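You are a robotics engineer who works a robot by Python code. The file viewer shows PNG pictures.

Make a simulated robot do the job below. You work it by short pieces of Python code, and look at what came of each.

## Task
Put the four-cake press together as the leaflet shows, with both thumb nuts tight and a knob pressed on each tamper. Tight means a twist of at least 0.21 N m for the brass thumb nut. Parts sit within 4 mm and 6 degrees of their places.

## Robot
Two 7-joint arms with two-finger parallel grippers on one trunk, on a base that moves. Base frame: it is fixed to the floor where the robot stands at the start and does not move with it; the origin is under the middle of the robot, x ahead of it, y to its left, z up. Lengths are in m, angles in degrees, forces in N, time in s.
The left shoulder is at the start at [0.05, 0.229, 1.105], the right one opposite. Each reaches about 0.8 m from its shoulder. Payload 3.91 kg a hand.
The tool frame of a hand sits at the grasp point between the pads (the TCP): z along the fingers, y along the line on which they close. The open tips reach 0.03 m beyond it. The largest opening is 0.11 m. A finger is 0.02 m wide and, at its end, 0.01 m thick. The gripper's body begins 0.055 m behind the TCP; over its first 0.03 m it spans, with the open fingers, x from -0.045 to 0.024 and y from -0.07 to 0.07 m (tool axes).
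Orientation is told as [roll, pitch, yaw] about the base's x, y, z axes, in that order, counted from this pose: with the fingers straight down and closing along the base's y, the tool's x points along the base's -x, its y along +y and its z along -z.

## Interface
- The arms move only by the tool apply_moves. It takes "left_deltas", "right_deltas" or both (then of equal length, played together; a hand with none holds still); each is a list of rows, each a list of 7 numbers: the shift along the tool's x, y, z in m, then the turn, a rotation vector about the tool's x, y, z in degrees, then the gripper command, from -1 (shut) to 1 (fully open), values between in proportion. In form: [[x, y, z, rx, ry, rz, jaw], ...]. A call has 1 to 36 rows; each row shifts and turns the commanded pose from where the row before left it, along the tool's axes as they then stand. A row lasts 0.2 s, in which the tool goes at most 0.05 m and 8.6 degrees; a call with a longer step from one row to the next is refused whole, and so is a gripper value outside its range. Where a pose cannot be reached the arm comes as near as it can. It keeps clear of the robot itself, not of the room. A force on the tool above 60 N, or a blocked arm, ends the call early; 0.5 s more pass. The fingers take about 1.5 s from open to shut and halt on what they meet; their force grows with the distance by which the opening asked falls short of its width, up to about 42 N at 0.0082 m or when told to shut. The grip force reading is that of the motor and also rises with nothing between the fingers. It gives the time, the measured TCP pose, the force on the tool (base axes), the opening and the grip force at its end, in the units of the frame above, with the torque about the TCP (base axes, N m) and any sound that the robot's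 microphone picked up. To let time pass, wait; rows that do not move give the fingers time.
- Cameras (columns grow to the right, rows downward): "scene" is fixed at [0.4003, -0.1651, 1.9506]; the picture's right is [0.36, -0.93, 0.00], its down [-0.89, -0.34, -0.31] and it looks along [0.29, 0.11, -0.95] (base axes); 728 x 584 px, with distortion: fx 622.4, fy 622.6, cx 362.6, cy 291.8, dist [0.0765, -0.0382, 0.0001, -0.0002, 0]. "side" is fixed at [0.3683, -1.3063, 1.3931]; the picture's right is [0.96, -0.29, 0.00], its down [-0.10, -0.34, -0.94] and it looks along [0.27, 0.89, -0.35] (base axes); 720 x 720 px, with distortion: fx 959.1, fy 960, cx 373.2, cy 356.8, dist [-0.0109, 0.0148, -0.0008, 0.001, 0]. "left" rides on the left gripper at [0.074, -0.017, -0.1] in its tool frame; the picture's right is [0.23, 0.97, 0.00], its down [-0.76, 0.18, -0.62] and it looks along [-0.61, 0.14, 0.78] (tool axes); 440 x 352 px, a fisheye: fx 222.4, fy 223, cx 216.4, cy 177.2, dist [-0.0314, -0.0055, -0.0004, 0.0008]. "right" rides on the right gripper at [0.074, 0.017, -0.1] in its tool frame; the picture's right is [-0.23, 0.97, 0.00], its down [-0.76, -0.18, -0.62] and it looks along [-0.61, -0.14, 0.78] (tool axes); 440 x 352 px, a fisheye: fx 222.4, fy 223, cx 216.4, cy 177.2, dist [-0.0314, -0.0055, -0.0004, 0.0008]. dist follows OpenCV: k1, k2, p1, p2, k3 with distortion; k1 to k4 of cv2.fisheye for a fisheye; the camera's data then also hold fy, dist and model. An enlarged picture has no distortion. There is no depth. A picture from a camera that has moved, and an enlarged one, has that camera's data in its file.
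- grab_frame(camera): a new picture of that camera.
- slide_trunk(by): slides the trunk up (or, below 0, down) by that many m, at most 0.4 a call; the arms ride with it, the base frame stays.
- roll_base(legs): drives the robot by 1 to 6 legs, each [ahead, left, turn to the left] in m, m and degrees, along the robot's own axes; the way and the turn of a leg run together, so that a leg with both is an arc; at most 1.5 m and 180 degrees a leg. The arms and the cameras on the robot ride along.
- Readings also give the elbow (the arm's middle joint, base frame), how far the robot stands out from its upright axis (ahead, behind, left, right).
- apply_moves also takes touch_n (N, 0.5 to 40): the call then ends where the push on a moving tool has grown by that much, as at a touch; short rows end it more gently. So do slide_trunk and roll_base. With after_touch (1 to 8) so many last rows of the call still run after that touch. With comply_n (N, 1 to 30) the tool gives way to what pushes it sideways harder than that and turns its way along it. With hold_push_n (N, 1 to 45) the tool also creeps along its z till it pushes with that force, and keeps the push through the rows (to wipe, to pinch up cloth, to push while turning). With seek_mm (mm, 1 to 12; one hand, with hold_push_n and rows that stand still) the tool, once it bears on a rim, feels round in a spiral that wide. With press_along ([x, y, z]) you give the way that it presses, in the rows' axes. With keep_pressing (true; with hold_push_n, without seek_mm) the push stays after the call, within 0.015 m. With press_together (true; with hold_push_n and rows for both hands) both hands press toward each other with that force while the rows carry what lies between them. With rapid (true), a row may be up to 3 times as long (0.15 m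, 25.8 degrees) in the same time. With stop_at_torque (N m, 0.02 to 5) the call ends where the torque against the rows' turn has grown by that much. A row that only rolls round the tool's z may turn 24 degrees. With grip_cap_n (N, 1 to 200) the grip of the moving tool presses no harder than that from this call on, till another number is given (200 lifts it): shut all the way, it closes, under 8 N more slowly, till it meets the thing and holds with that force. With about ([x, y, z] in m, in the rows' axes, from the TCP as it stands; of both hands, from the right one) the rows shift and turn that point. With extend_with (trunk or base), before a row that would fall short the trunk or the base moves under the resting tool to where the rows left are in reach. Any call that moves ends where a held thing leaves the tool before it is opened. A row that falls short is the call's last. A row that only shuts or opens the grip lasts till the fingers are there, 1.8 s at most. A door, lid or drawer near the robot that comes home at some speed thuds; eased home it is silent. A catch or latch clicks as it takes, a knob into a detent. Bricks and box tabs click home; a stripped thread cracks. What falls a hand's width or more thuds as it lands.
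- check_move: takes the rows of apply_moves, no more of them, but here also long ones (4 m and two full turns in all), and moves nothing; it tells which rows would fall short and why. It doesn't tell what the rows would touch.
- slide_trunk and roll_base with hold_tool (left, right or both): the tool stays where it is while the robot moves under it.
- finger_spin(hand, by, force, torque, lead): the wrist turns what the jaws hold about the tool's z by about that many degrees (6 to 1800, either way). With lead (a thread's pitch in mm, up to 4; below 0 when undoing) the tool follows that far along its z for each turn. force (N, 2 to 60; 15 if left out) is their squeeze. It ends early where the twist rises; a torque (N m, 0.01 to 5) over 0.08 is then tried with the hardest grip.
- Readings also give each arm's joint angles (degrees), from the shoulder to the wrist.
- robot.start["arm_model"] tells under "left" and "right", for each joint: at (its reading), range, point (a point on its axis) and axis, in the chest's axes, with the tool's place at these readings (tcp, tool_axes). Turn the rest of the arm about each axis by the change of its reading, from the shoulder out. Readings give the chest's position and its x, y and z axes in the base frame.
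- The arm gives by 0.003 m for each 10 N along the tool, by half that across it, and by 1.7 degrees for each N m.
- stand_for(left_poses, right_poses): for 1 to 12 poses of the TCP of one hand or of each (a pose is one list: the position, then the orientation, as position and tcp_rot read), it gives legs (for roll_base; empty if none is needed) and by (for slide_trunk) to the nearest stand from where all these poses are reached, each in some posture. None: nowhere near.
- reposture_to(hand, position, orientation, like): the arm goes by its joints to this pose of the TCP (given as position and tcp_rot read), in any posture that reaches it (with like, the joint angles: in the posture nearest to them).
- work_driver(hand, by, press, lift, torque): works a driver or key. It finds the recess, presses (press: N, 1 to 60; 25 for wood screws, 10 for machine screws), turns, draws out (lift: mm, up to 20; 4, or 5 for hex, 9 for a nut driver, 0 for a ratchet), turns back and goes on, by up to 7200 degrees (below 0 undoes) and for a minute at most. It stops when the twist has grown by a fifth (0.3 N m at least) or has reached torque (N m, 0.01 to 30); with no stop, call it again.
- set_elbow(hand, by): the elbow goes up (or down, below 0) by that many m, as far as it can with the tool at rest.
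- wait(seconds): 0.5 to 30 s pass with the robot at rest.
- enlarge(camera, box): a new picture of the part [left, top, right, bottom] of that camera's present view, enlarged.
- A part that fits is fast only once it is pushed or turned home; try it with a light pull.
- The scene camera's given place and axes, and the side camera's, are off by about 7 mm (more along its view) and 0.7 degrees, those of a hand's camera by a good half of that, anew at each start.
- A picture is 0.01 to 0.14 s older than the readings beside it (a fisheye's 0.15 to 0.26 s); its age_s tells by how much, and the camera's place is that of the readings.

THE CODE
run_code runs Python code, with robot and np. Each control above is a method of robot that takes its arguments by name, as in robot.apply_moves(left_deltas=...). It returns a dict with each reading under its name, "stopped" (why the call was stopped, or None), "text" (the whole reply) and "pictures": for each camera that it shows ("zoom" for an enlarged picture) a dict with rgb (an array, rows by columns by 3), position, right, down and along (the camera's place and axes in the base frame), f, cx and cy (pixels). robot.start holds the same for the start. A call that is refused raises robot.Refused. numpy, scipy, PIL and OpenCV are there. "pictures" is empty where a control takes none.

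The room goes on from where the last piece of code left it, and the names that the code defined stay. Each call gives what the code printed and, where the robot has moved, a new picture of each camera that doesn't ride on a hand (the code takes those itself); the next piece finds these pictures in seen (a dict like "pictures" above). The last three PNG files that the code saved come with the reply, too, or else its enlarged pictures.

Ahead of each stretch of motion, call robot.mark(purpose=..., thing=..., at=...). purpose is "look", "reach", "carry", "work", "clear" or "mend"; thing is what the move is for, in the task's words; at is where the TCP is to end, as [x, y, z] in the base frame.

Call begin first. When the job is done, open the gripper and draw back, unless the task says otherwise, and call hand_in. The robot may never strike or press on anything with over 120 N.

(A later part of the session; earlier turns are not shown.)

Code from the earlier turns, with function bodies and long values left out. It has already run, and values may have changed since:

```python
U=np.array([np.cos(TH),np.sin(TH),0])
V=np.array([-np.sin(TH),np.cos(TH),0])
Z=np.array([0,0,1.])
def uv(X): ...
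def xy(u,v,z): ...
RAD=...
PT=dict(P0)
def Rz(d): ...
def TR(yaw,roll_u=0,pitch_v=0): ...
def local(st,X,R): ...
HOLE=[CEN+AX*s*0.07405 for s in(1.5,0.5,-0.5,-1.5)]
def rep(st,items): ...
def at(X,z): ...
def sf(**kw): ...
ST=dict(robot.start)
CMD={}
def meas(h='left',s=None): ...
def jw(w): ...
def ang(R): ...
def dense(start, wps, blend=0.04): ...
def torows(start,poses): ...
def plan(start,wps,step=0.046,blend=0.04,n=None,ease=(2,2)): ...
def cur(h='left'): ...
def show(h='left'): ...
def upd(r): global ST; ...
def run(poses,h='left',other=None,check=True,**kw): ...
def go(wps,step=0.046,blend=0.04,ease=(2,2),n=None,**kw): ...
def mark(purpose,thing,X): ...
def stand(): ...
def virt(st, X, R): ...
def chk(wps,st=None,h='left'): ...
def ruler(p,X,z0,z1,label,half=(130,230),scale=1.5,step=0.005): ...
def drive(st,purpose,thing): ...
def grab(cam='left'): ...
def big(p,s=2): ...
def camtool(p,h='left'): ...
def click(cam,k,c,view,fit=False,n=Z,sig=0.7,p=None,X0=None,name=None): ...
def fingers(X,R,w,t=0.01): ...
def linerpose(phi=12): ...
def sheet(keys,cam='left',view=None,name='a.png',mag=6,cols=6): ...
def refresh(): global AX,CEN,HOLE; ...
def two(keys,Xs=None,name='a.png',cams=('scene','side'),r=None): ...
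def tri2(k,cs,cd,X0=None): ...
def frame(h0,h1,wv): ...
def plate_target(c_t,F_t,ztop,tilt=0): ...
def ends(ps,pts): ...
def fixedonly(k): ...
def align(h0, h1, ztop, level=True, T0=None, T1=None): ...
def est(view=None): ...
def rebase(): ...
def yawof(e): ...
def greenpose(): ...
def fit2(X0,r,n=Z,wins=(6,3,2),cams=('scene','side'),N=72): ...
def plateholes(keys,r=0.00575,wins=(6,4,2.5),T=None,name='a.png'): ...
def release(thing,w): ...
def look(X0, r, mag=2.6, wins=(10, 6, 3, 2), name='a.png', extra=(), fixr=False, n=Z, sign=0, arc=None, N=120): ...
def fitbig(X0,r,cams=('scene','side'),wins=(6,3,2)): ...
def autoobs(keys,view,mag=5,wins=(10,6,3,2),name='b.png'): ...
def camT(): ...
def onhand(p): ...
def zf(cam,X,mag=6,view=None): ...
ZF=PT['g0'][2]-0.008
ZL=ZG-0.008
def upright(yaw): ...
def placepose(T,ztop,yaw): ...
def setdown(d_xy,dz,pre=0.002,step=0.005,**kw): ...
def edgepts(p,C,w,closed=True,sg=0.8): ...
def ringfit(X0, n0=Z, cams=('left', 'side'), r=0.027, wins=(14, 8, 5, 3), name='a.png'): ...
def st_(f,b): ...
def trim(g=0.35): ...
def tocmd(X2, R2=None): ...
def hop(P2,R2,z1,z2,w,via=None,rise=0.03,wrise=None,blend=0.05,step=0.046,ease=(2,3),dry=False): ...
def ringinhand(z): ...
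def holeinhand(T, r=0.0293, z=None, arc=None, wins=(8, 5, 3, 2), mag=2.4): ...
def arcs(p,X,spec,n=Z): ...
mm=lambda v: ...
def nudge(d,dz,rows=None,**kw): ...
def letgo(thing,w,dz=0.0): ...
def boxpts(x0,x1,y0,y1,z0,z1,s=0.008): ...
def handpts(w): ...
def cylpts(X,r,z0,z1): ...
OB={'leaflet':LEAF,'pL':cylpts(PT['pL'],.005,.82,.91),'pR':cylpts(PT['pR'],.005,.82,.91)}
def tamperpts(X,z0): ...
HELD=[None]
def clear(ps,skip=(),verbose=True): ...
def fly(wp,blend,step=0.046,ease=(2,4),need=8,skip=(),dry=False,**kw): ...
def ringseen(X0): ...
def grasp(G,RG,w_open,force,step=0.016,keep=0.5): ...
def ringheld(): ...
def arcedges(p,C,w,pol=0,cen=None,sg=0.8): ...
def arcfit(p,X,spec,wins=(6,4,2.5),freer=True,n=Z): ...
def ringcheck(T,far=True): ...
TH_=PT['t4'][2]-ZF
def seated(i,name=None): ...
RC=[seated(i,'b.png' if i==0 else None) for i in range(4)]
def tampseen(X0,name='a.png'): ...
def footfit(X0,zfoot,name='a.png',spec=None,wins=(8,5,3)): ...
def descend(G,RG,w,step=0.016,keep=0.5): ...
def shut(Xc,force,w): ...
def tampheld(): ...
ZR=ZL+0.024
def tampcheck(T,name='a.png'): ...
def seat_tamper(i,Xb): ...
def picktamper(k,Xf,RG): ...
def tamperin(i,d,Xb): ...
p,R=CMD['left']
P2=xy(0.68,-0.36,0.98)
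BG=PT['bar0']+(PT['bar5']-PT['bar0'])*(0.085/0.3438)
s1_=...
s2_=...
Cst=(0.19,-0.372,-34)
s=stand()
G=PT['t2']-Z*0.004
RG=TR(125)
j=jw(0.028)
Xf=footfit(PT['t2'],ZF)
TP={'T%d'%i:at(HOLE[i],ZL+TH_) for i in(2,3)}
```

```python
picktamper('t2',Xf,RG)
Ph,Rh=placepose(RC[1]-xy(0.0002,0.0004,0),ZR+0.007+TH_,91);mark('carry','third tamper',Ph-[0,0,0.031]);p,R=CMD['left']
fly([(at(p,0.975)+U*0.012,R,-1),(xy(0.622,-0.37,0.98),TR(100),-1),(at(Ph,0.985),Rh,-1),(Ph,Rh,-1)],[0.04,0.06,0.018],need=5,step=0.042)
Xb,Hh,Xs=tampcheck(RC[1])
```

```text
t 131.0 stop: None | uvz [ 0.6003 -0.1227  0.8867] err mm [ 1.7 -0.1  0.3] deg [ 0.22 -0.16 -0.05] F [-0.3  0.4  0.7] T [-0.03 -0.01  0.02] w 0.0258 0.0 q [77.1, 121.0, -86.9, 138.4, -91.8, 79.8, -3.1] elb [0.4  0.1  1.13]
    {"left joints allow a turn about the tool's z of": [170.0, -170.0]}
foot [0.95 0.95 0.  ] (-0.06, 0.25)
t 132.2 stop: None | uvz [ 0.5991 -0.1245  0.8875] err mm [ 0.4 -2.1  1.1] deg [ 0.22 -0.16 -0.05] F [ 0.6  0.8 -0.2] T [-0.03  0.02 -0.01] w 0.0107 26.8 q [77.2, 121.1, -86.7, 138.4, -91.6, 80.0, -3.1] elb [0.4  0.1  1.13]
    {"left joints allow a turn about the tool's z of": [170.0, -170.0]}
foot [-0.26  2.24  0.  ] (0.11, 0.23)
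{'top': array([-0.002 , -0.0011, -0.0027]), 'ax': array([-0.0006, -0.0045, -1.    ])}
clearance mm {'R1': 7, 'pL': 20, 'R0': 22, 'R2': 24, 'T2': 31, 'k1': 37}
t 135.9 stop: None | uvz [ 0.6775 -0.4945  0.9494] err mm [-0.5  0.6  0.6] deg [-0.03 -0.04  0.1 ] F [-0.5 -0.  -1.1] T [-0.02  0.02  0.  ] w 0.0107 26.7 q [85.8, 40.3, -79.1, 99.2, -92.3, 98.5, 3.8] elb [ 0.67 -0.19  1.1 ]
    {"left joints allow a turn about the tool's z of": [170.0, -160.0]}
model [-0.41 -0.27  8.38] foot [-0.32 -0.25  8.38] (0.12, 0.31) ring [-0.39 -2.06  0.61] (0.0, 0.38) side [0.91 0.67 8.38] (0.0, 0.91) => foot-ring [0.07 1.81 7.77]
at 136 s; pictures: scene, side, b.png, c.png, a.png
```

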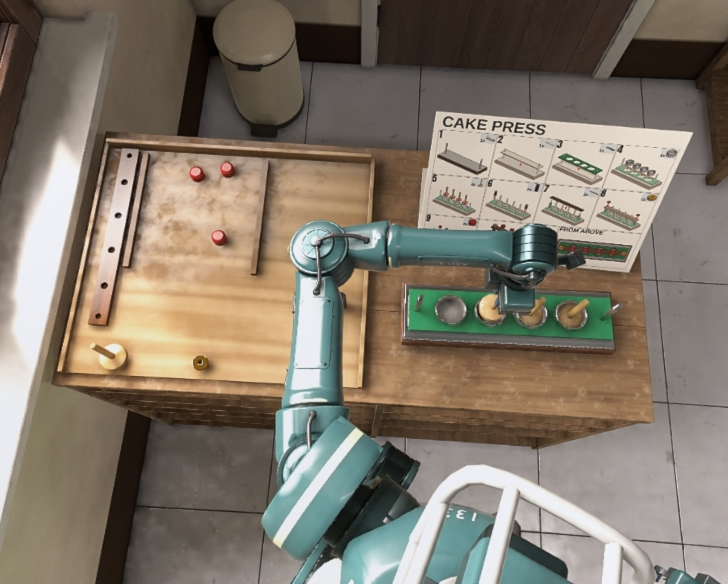

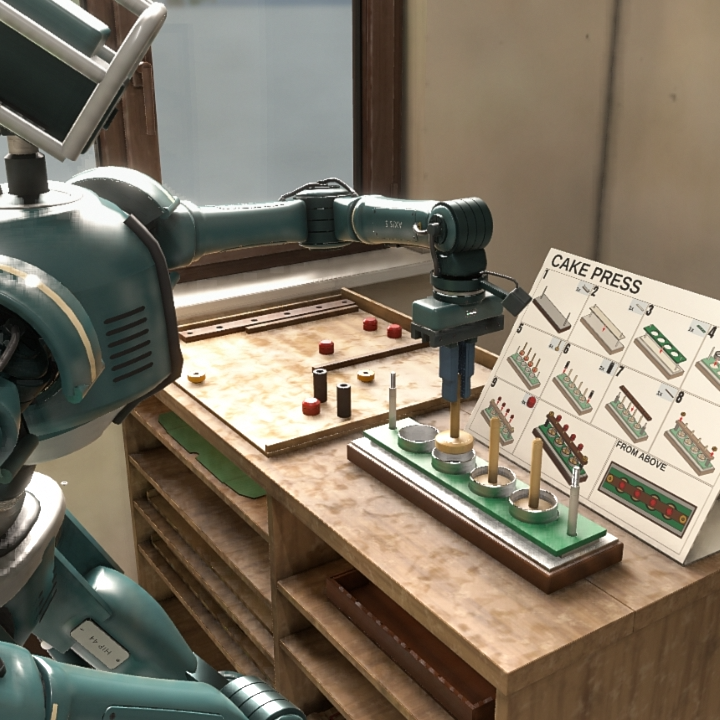

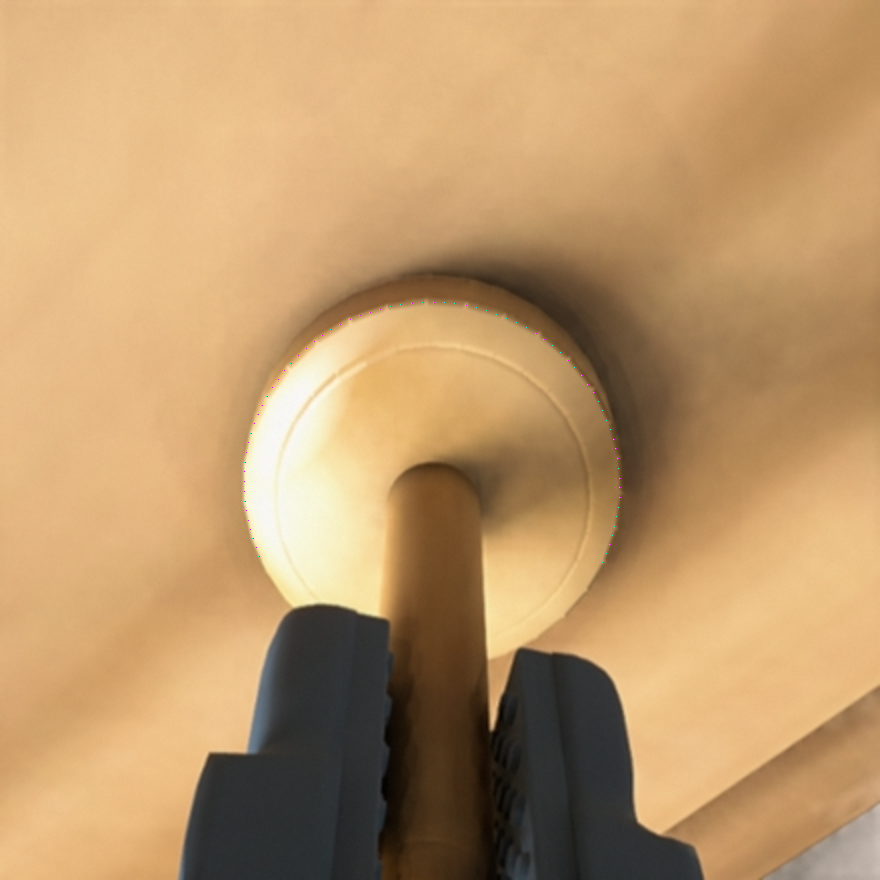

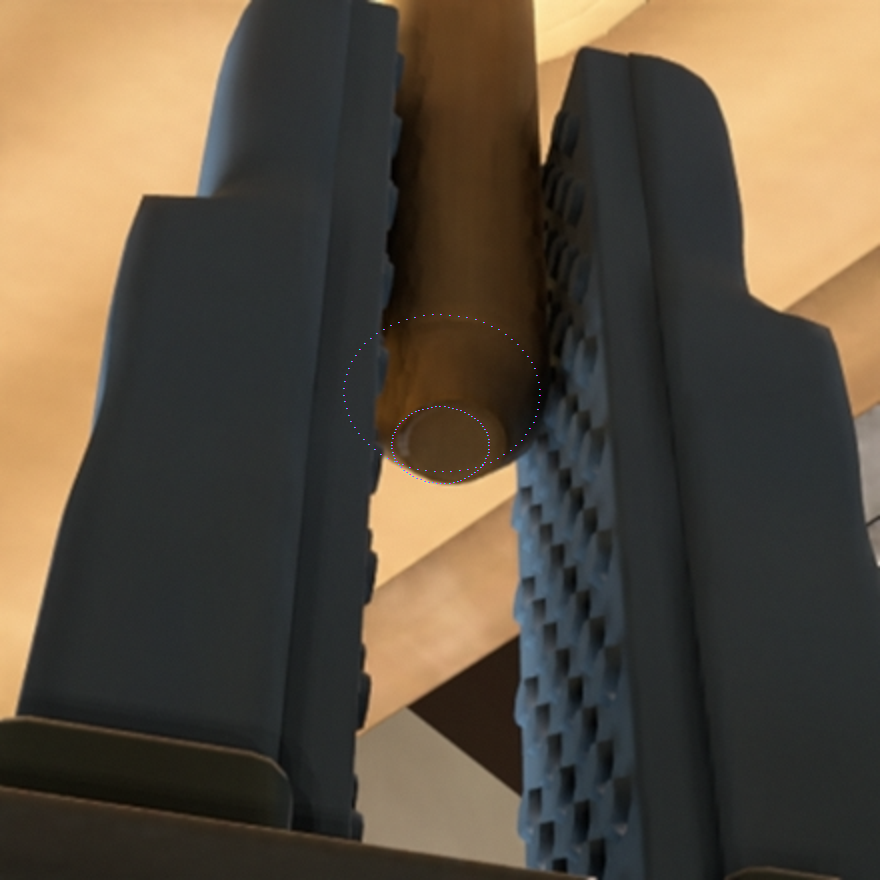

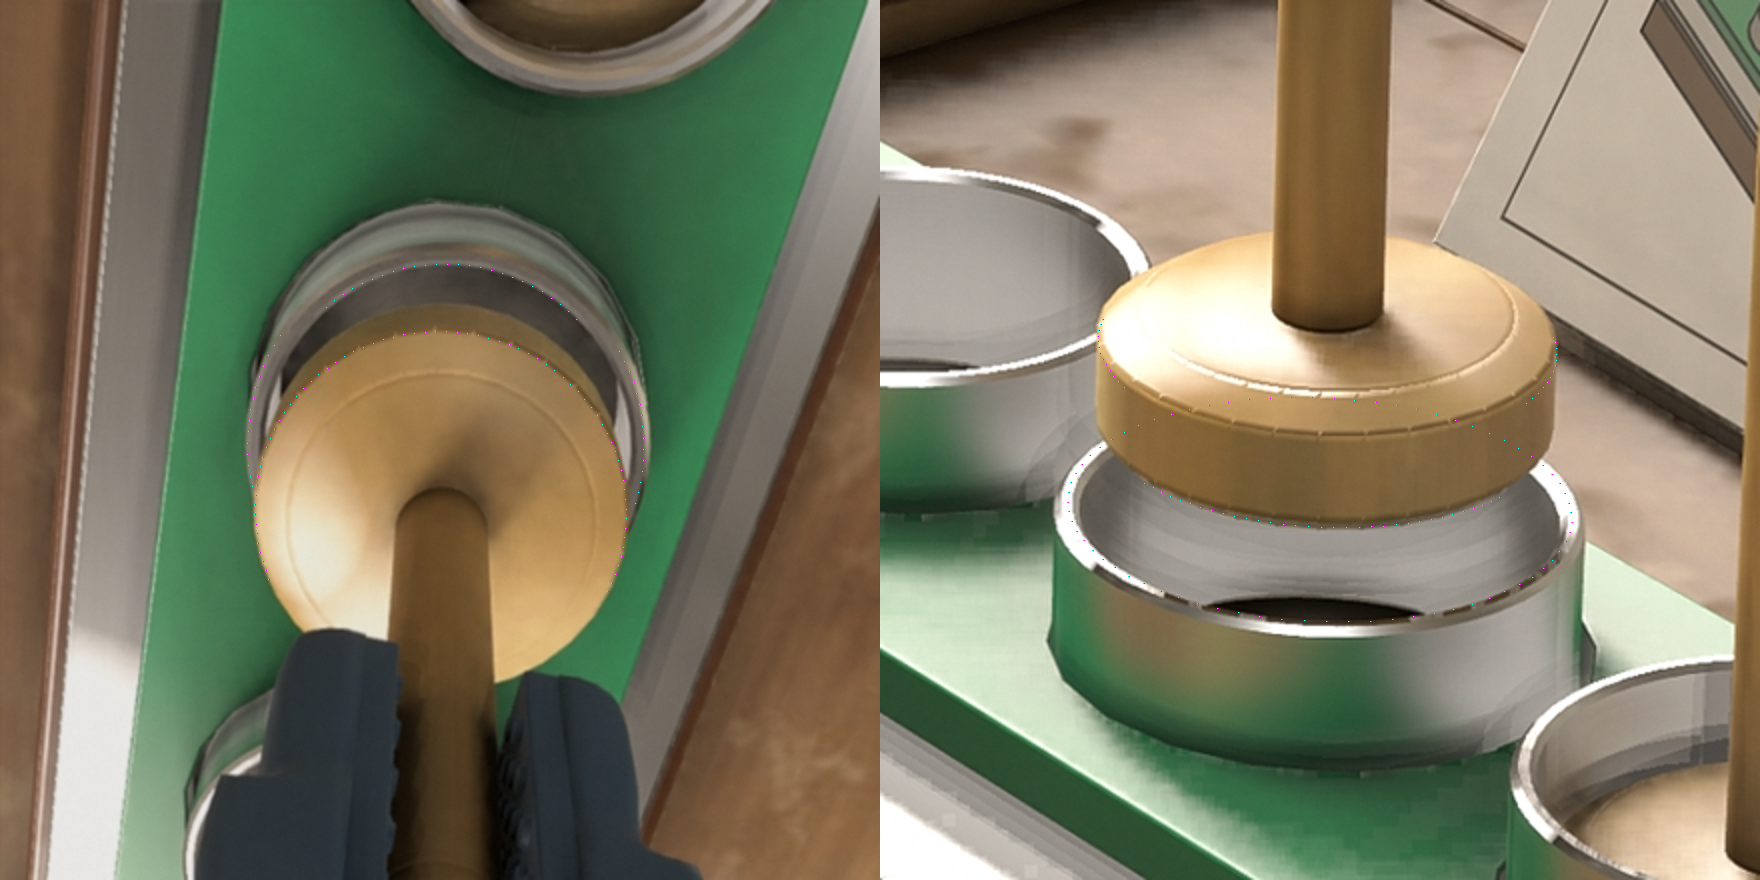

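```python
if tamperin(1,xy(-0.0004,-0.0003,0),Xb) and abs(ST['left_wrist_force'][2])<4.5:
    letgo('third tamper',0.028);HELD[0]=None;OB['T1']=tamperpts(HOLE[1],ZL)
    G=PT['t1']-Z*0.004;RG=TR(170);mark('reach','fourth tamper',G);p,R=CMD['left'];j=jw(0.028)
    fly([(p+Z*0.04,R,j),(at(p,0.975)+V*0.02,R,j),(xy(0.665,-0.12,0.975),TR(130),j),(at(G,0.972)-V*0.015,RG,j),(at(G,0.935),RG,j)],[0.005,0.015,0.15,0.022],skip=('T1',))
    Xf=footfit(PT['t1'],ZF,'b.png')
```

```text
t 137.1 stop: None | uvz [ 0.6784 -0.4954  0.9346] err mm [ 0.8 -0.  -1.4] deg [-0.03 -0.04  0.1 ] F [ 0.2  0.  -0.9] T [-0.01  0.02  0.  ] w 0.0107 26.8 q [84.4, 40.3, -79.8, 99.3, -93.5, 97.0, 3.8] elb [ 0.67 -0.2   1.09]
    {"left joints allow a turn about the tool's z of": [170.0, -170.0]}
model [-0.35 -0.91 -6.1 ] foot [-0.43 -0.9  -6.1 ] (0.15, 0.3) ring [-0.56 -0.61  0.61] (0.0, 0.65) side [ 3.01  3.01 -6.1 ] (-0.0, 0.47) => foot-ring [ 0.14 -0.29 -6.71]
t 138.2 stop: None | uvz [ 0.6774 -0.4961  0.9177] err mm [ 0.5 -0.1 -0.6] deg [-0.03 -0.04  0.1 ] F [-0.6  0.1 -1. ] T [ 0.02  0.   -0.02] w 0.0107 27.3 q [82.7, 40.2, -80.7, 99.2, -95.1, 95.4, 3.7] elb [ 0.67 -0.2   1.08]
    {"left joints allow a turn about the tool's z of": [170.0, -170.0]}
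t 139.0 stop: None | uvz [ 0.6773 -0.4962  0.9177] err mm [ 0.4 -0.1 -0.6] deg [-0.03 -0.04  0.1 ] F [-1.   0.5  0.6] T [-0.    0.03 -0.04] w 0.0278 0.1 q [82.7, 40.2, -80.7, 99.2, -95.1, 95.3, 3.7] elb [ 0.67 -0.2   1.08]
    {'left_mean force': [-0.01, -0.16, -0.05], 'right_mean force': [-0.1, 0.03, 0.13], "left joints allow a turn about the tool's z of": [170.0, -170.0]}
clearance mm {'t1': 17, 'pL': 35}
t 143.8 stop: None | uvz [0.5607 0.2041 0.9349] err mm [-0.6  1.5 -0.1] deg [-0.02 -0.1  -0.1 ] F [ 0.8 -0.2  1. ] T [-0.    0.03  0.02] w 0.0278 0.1 q [88.4, 142.4, -86.6, 89.6, -88.6, 92.3, -28.6] elb [0.28 0.09 1.11]
    {"left joints allow a turn about the tool's z of": [140.0, -200.0]}
foot [-0.63  0.11  0.  ] (0.0, 0.17)
at 144 s; pictures: scene, side, a.png, b.png
```

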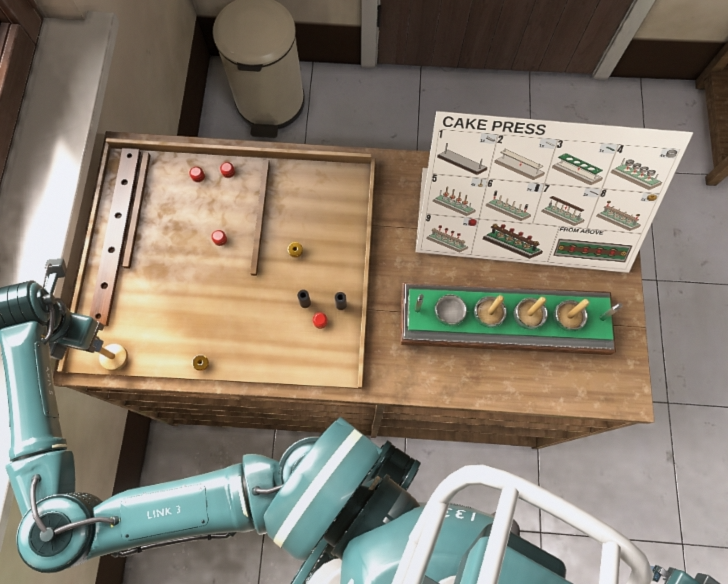

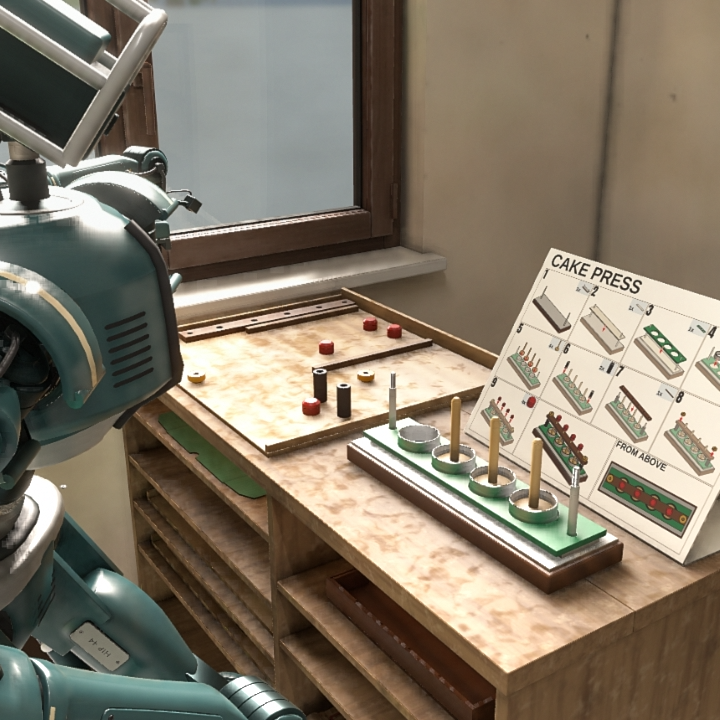

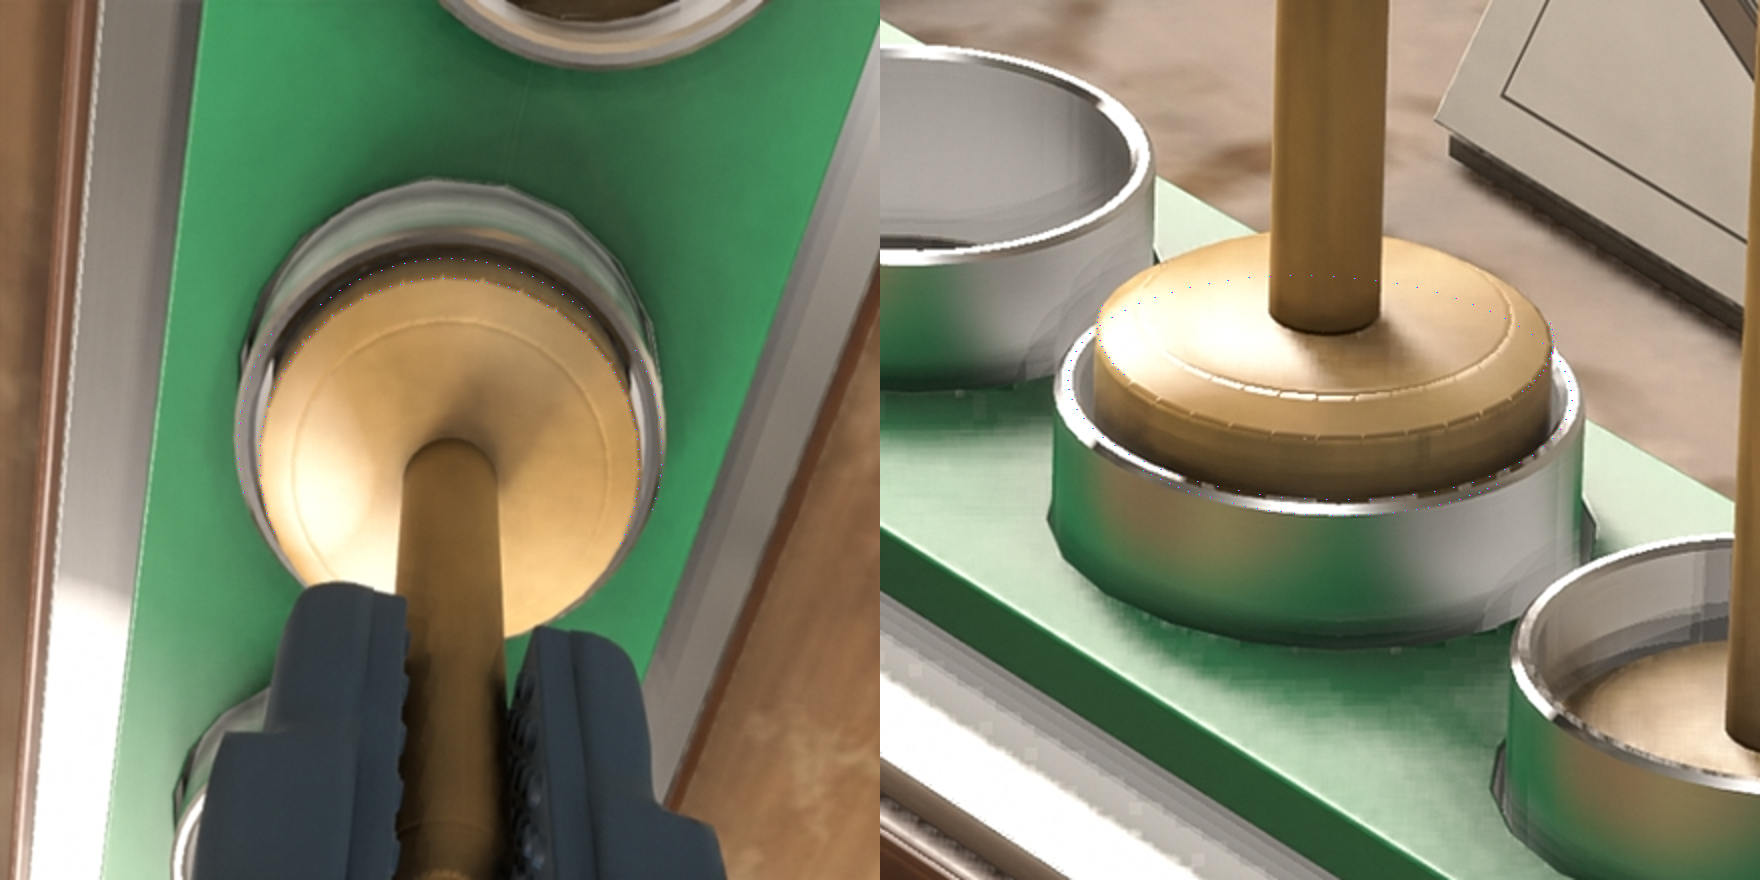

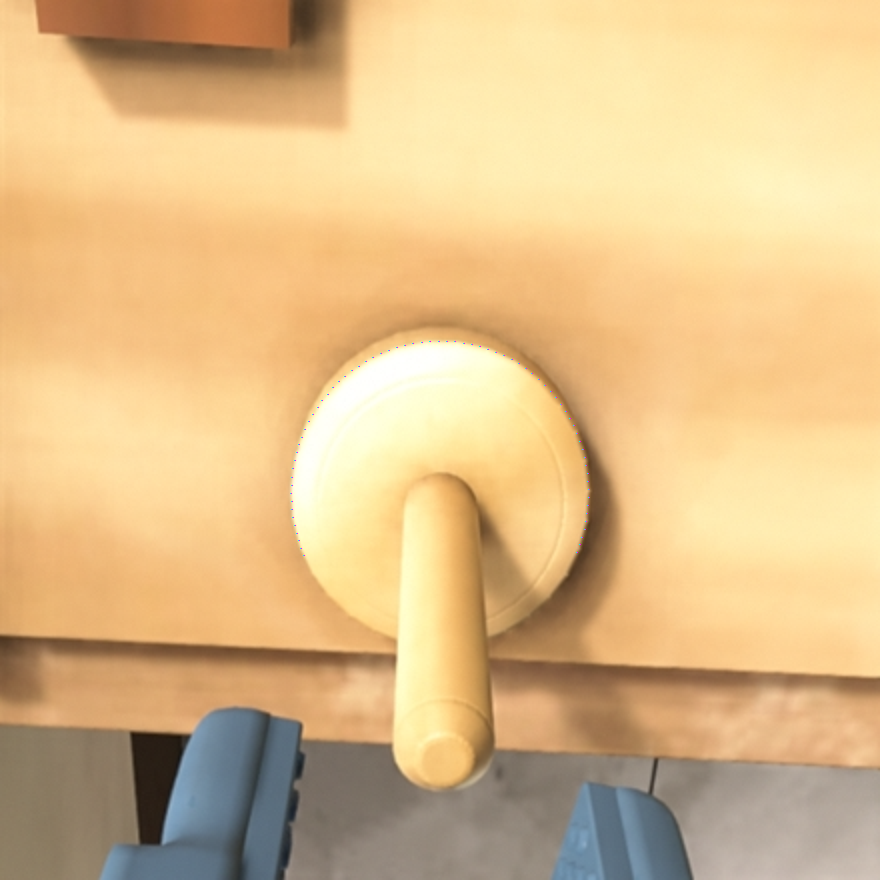

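```python
picktamper('t1',Xf,RG)
Ph,Rh=placepose(RC[0]-xy(0.0002,0.0004,0),ZR+0.007+TH_,91);mark('carry','fourth tamper',Ph-[0,0,0.031]);p,R=CMD['left']
fly([(at(p,0.955)-V*0.005,R,-1),(xy(0.665,-0.12,1.01),TR(130),-1),(at(Ph,1.042),Rh,-1),(Ph,Rh,-1)],[0.035,0.15,0.035],need=5)
Xb,Hh,Xs=tampcheck(RC[0])
```

```text
t 145.1 stop: None | uvz [0.5617 0.2038 0.8851] err mm [ 0.3  1.8 -1.4] deg [-0.03 -0.04 -0.14] F [ 0.1 -1.1  0. ] T [0.01 0.01 0.01] w 0.026 0.0 q [91.3, 142.1, -94.9, 89.5, -90.9, 85.9, -28.4] elb [0.28 0.09 1.1 ]
    {"left joints allow a turn about the tool's z of": [140.0, -200.0]}
foot [0.69 0.89 0.  ] (-0.21, 0.23)
t 146.2 stop: None | uvz [0.5619 0.2037 0.8852] err mm [ 0.5  1.7 -1.3] deg [-0.03 -0.04 -0.14] F [ 0.   0.7 -0.2] T [-0.01  0.    0.02] w 0.0105 26.4 q [91.2, 142.1, -94.9, 89.5, -90.9, 85.9, -28.3] elb [0.28 0.09 1.1 ]
    {"left joints allow a turn about the tool's z of": [140.0, -200.0]}
foot [-0.99  1.06  0.  ] (0.09, 0.24)
{'top': array([-0.0012, -0.0009, -0.0046]), 'ax': array([-0.0005,  0.0005, -1.    ])}
clearance mm {'R0': 8, 'R1': 23, 'pL': 25, 'T1': 31}
t 150.9 stop: None | uvz [ 0.6775 -0.418   0.9487] err mm [0.5 2.7 1.8] deg [-0.13  0.07  0.2 ] F [-0.  -0.4 -1. ] T [-0.02 -0.04  0.01] w 0.0105 25.9 q [87.9, 54.6, -81.5, 110.5, -88.5, 96.6, 1.1] elb [ 0.66 -0.12  1.1 ]
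    {"left joints allow a turn about the tool's z of": [170.0, -170.0]}
model [0.01 2.07 9.07] foot [-0.57  2.26  9.07] (0.01, 0.27) ring [ 0.14 -0.05  0.58] (0.0, 0.19) side [-0.9   0.91  9.07] (0.0, 0.64) => foot-ring [-0.7   2.31  8.49]
at 151 s; pictures: scene, side, b.png, c.png, a.png
```

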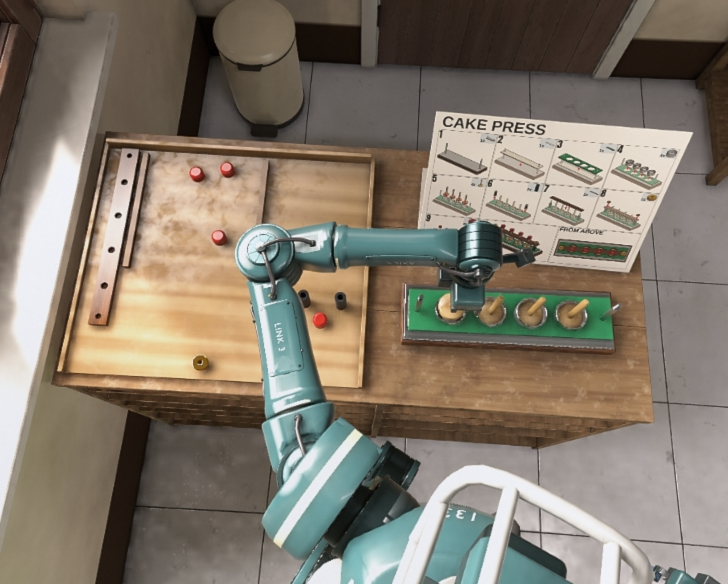

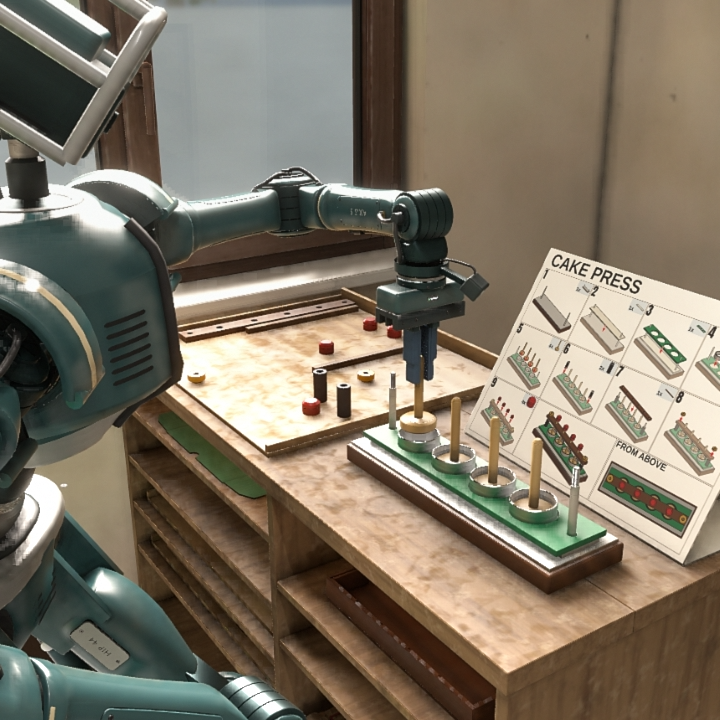

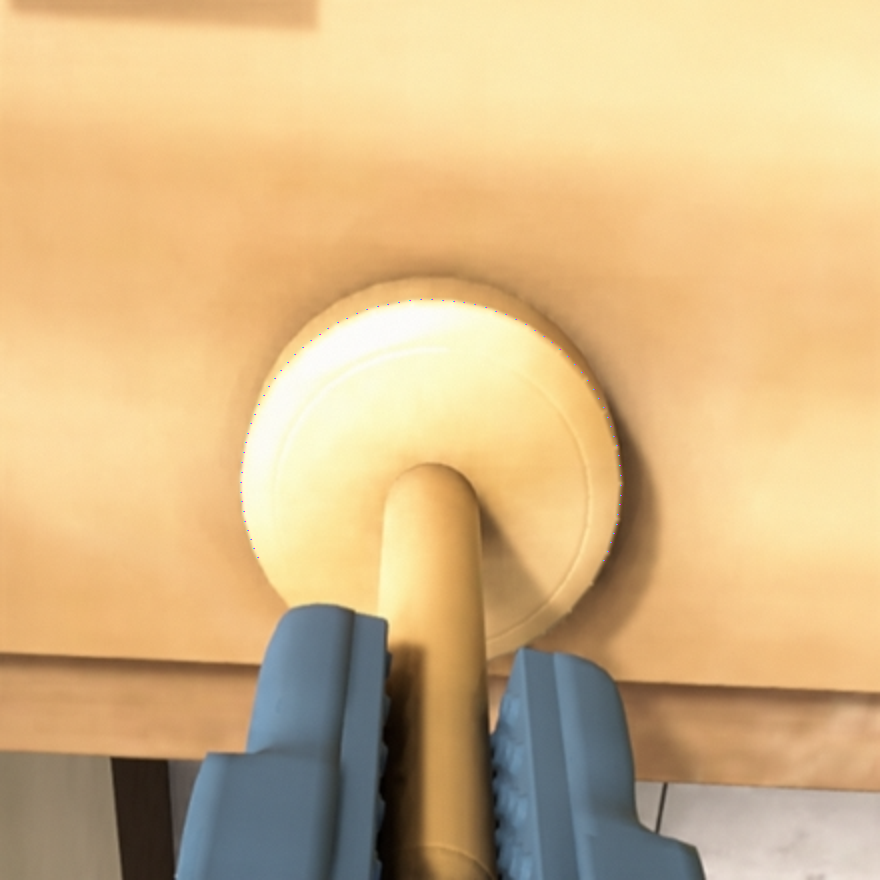

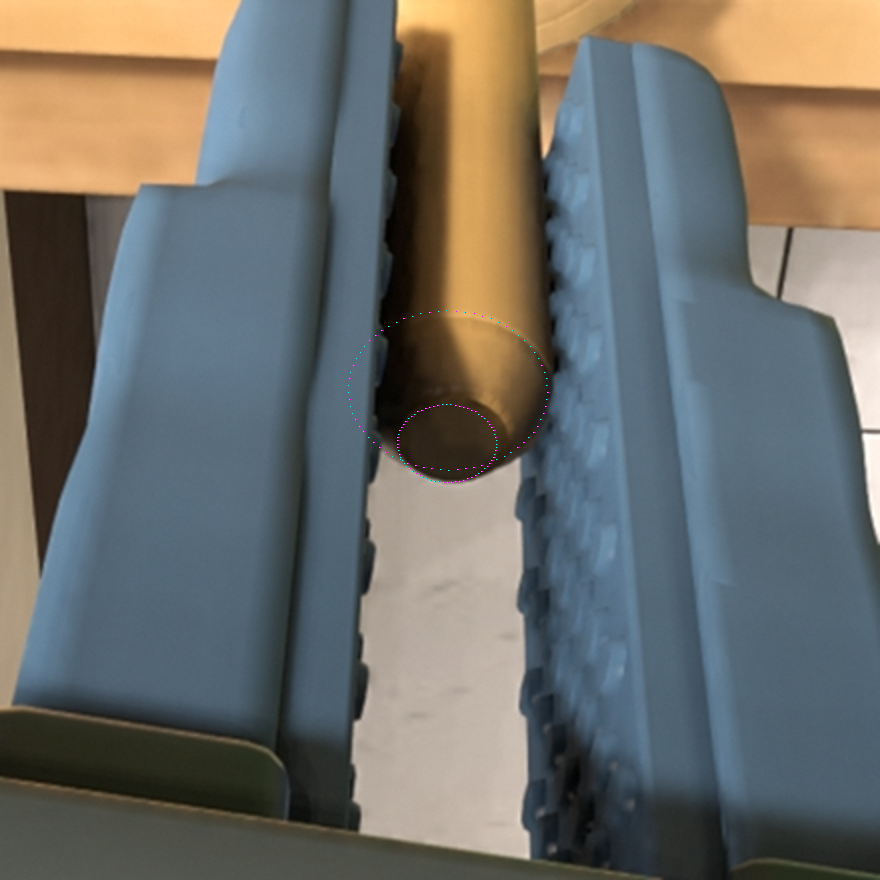

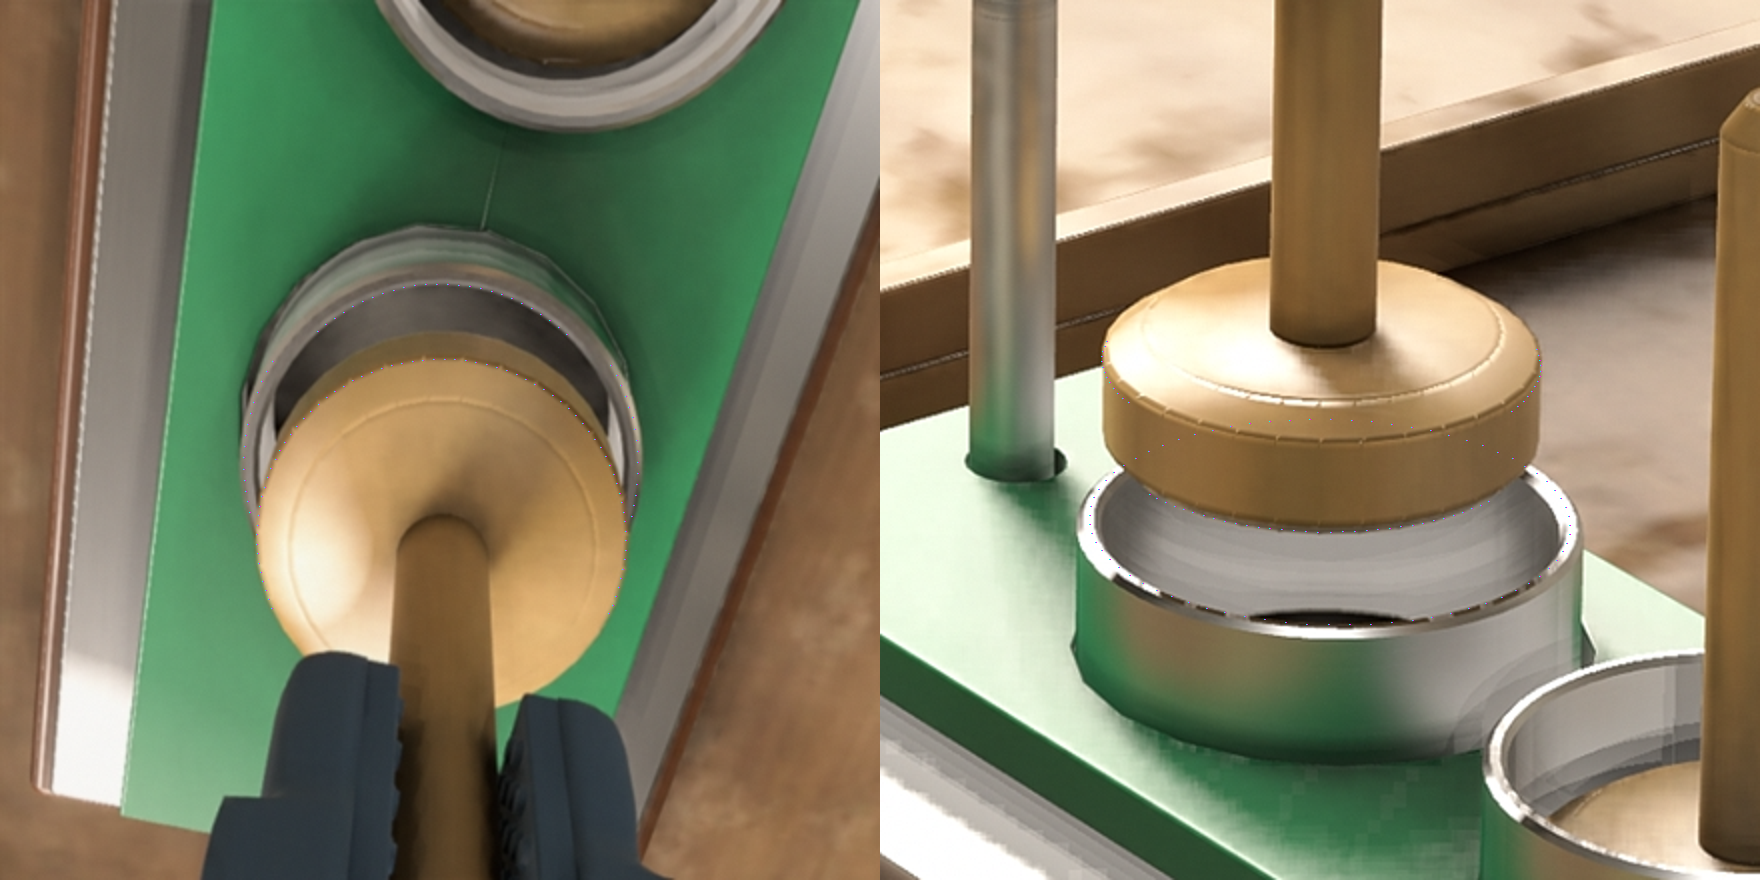

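```python
import inspect
print(list(OB.keys()))
print({k:np.round(uv(v),4) for k,v in PT.items()})
```

```text
['leaflet', 'pL', 'pR', 's1', 's2', 'k1', 'k2', 'k3', 'k4', 'n1', 'n2', 'R2', 'R3', 'R1', 'R0', 'T3', 'T2', 'T1']
{'bar0': array([0.6373, 0.2439, 0.8003]), 'bar5': array([0.9814, 0.2435, 0.8004]), 'g0': array([0.5618, 0.1255, 0.7961]), 'g1': array([0.9057, 0.1153, 0.7961]), 'l0': array([ 0.5935, -0.0429,  0.8064]), 'l1': array([ 0.9373, -0.0495,  0.8043]), 't1': array([0.5613, 0.2026, 0.8904]), 't2': array([ 0.5988, -0.1229,  0.8903]), 't3': array([ 0.7783, -0.1847,  0.8902]), 't4': array([ 0.8761, -0.2177,  0.8903]), 's1': array([ 0.6893, -0.1427,  0.8382]), 's2': array([ 0.6893, -0.2127,  0.8382]), 'n1': array([0.5586, 0.0409, 0.8033]), 'n2': array([ 0.7954, -0.1148,  0.8033]), 'k1': array([ 0.6526, -0.1754,  0.8092]), 'k2': array([0.8119, 0.0386, 0.8091]), 'k3': array([0.9495, 0.1013, 0.8092]), 'k4': array([0.9636, 0.0403, 0.8092]), 'r1': array([ 0.5717, -0.2006,  0.8122]), 'r2': array([ 0.8584, -0.1245,  0.8122]), 'r3': array([ 0.9681, -0.1446,  0.8122]), 'r4': array([0.8789, 0.0332, 0.8122]), 'pL': array([ 0.6773, -0.3585,  0.9098]), 'pR': array([ 0.681 , -0.7025,  0.9096]), 'pLb': array([ 0.6773, -0.3585,  0.8116]), 'pRb': array([ 0.6811, -0.7025,  0.8117]), 'bar1': array([0.6982, 0.2438, 0.8004]), 'bar2': array([0.7723, 0.2437, 0.8004]), 'bar3': array([0.8465, 0.2438, 0.8003]), 'bar4': array([0.9204, 0.2436, 0.8004]), 'lc0': array([ 0.5781, -0.0148,  0.8164]), 'lc1': array([ 0.5768, -0.0709,  0.7965]), 'lc2': array([ 0.9524, -0.0778,  0.7941]), 'lc3': array([ 0.9535, -0.0223,  0.8142]), 'gc0': array([0.5472, 0.1653, 0.7961]), 'gc1': array([0.5446, 0.0857, 0.7961]), 'gc2': array([0.9204, 0.0752, 0.7961]), 'gc3': array([0.9224, 0.1543, 0.7961]), 'dv0': array([0.7402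, 0.2169, 0.8001]), 'dv1': array([0.7399, 0.2039, 0.8007]), 'fright': array([ 0.3896, -0.437 ,  1.0306]), 'fleft': array([ 0.3985, -0.0533,  1.0989]), 'gh0': array([0.6226, 0.1235, 0.7962]), 'gh1': array([0.6968, 0.1215, 0.7961]), 'gh2': array([0.7707, 0.1193, 0.7961]), 'gh3': array([0.8446, 0.1171, 0.7962]), 'H0': array([ 0.6776, -0.42  ,  0.8262]), 'H1': array([ 0.6783, -0.4939,  0.8262]), 'H2': array([ 0.679 , -0.5679,  0.8262]), 'H3': array([ 0.6797, -0.6419,  0.8261])}
at 151 s; pictures: none, as the robot has not moved
```

```python
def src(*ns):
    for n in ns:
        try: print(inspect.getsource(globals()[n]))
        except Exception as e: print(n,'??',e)
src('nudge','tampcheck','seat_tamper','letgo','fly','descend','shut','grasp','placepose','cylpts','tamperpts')
```

```text
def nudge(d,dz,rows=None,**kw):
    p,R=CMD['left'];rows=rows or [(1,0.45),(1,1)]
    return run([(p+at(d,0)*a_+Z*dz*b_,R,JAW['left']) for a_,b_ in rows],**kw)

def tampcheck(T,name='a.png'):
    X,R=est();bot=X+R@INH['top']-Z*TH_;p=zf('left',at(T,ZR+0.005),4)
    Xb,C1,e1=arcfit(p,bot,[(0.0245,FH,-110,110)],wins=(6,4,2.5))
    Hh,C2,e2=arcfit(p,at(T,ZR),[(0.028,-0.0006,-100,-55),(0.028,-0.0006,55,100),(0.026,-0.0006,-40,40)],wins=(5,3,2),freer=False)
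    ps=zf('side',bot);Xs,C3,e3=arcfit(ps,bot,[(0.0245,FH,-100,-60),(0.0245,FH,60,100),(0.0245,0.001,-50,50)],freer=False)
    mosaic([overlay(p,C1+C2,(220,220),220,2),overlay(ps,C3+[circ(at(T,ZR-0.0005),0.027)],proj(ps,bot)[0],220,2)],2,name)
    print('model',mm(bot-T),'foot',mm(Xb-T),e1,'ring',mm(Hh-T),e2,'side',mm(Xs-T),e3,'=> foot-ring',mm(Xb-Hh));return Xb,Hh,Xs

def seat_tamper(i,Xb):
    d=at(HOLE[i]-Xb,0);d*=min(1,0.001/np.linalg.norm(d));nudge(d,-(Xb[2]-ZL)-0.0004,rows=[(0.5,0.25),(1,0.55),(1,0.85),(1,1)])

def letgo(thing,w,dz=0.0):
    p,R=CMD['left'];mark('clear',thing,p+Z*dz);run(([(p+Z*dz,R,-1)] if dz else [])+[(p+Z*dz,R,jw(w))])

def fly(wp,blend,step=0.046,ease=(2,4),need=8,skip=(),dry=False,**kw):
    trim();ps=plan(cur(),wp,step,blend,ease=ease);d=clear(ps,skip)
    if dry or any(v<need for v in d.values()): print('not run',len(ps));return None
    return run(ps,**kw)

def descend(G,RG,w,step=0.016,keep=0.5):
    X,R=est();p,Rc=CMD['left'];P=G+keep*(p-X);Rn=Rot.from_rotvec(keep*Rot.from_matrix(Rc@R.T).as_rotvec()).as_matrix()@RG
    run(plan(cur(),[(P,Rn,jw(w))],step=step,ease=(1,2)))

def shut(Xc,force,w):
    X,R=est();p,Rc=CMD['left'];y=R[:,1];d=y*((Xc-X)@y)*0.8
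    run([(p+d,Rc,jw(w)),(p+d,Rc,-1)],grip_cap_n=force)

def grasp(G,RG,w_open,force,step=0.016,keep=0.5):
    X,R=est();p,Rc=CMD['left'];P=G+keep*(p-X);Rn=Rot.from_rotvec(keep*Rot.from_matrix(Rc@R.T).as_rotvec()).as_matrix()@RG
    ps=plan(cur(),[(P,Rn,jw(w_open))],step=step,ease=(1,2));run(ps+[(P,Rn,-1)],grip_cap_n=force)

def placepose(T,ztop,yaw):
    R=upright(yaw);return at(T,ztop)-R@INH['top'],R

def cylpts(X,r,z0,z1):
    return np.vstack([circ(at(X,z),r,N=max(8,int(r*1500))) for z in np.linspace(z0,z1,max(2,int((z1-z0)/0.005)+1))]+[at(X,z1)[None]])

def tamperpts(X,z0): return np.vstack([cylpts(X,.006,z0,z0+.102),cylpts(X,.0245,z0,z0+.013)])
at 151 s; pictures: none, as the robot has not moved
```

```python
print(uv(Xb),Xb[2]-ZR)
mark('carry','fourth tamper',CMD['left'][0]-Z*(Xb[2]-ZL))
nudge(xy(0.0004,-0.0008,0),-(Xb[2]-ZR)-0.005,rows=[(1,.15),(1,.4),(1,.7),(1,1)])
Xb,Hh,Xs=tampcheck(RC[0]);print(Xb[2])
```

```text
[ 0.6775 -0.4169  0.8507] 0.00849350950893557
t 151.9 stop: None | uvz [ 0.6784 -0.4214  0.9337] err mm [1.  0.2 0.3] deg [-0.13  0.07  0.2 ] F [-0.8  0.8 -0.6] T [-0.03  0.01  0.01] w 0.0105 26.6 q [86.3, 54.3, -82.2, 110.2, -90.2, 95.0, 1.0] elb [ 0.66 -0.12  1.1 ]
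    {"left joints allow a turn about the tool's z of": [170.0, -170.0]}
model [ 0.89 -0.83 -6.04] foot [ 0.43 -0.73 -6.04] (0.01, 0.31) ring [-0.34 -0.84  0.58] (-0.0, 0.9) side [ 3.68  2.95 -6.04] (-0.0, 0.59) => foot-ring [ 0.77  0.11 -6.62]
0.835621629854763
at 152 s; pictures: scene, side, a.png
```

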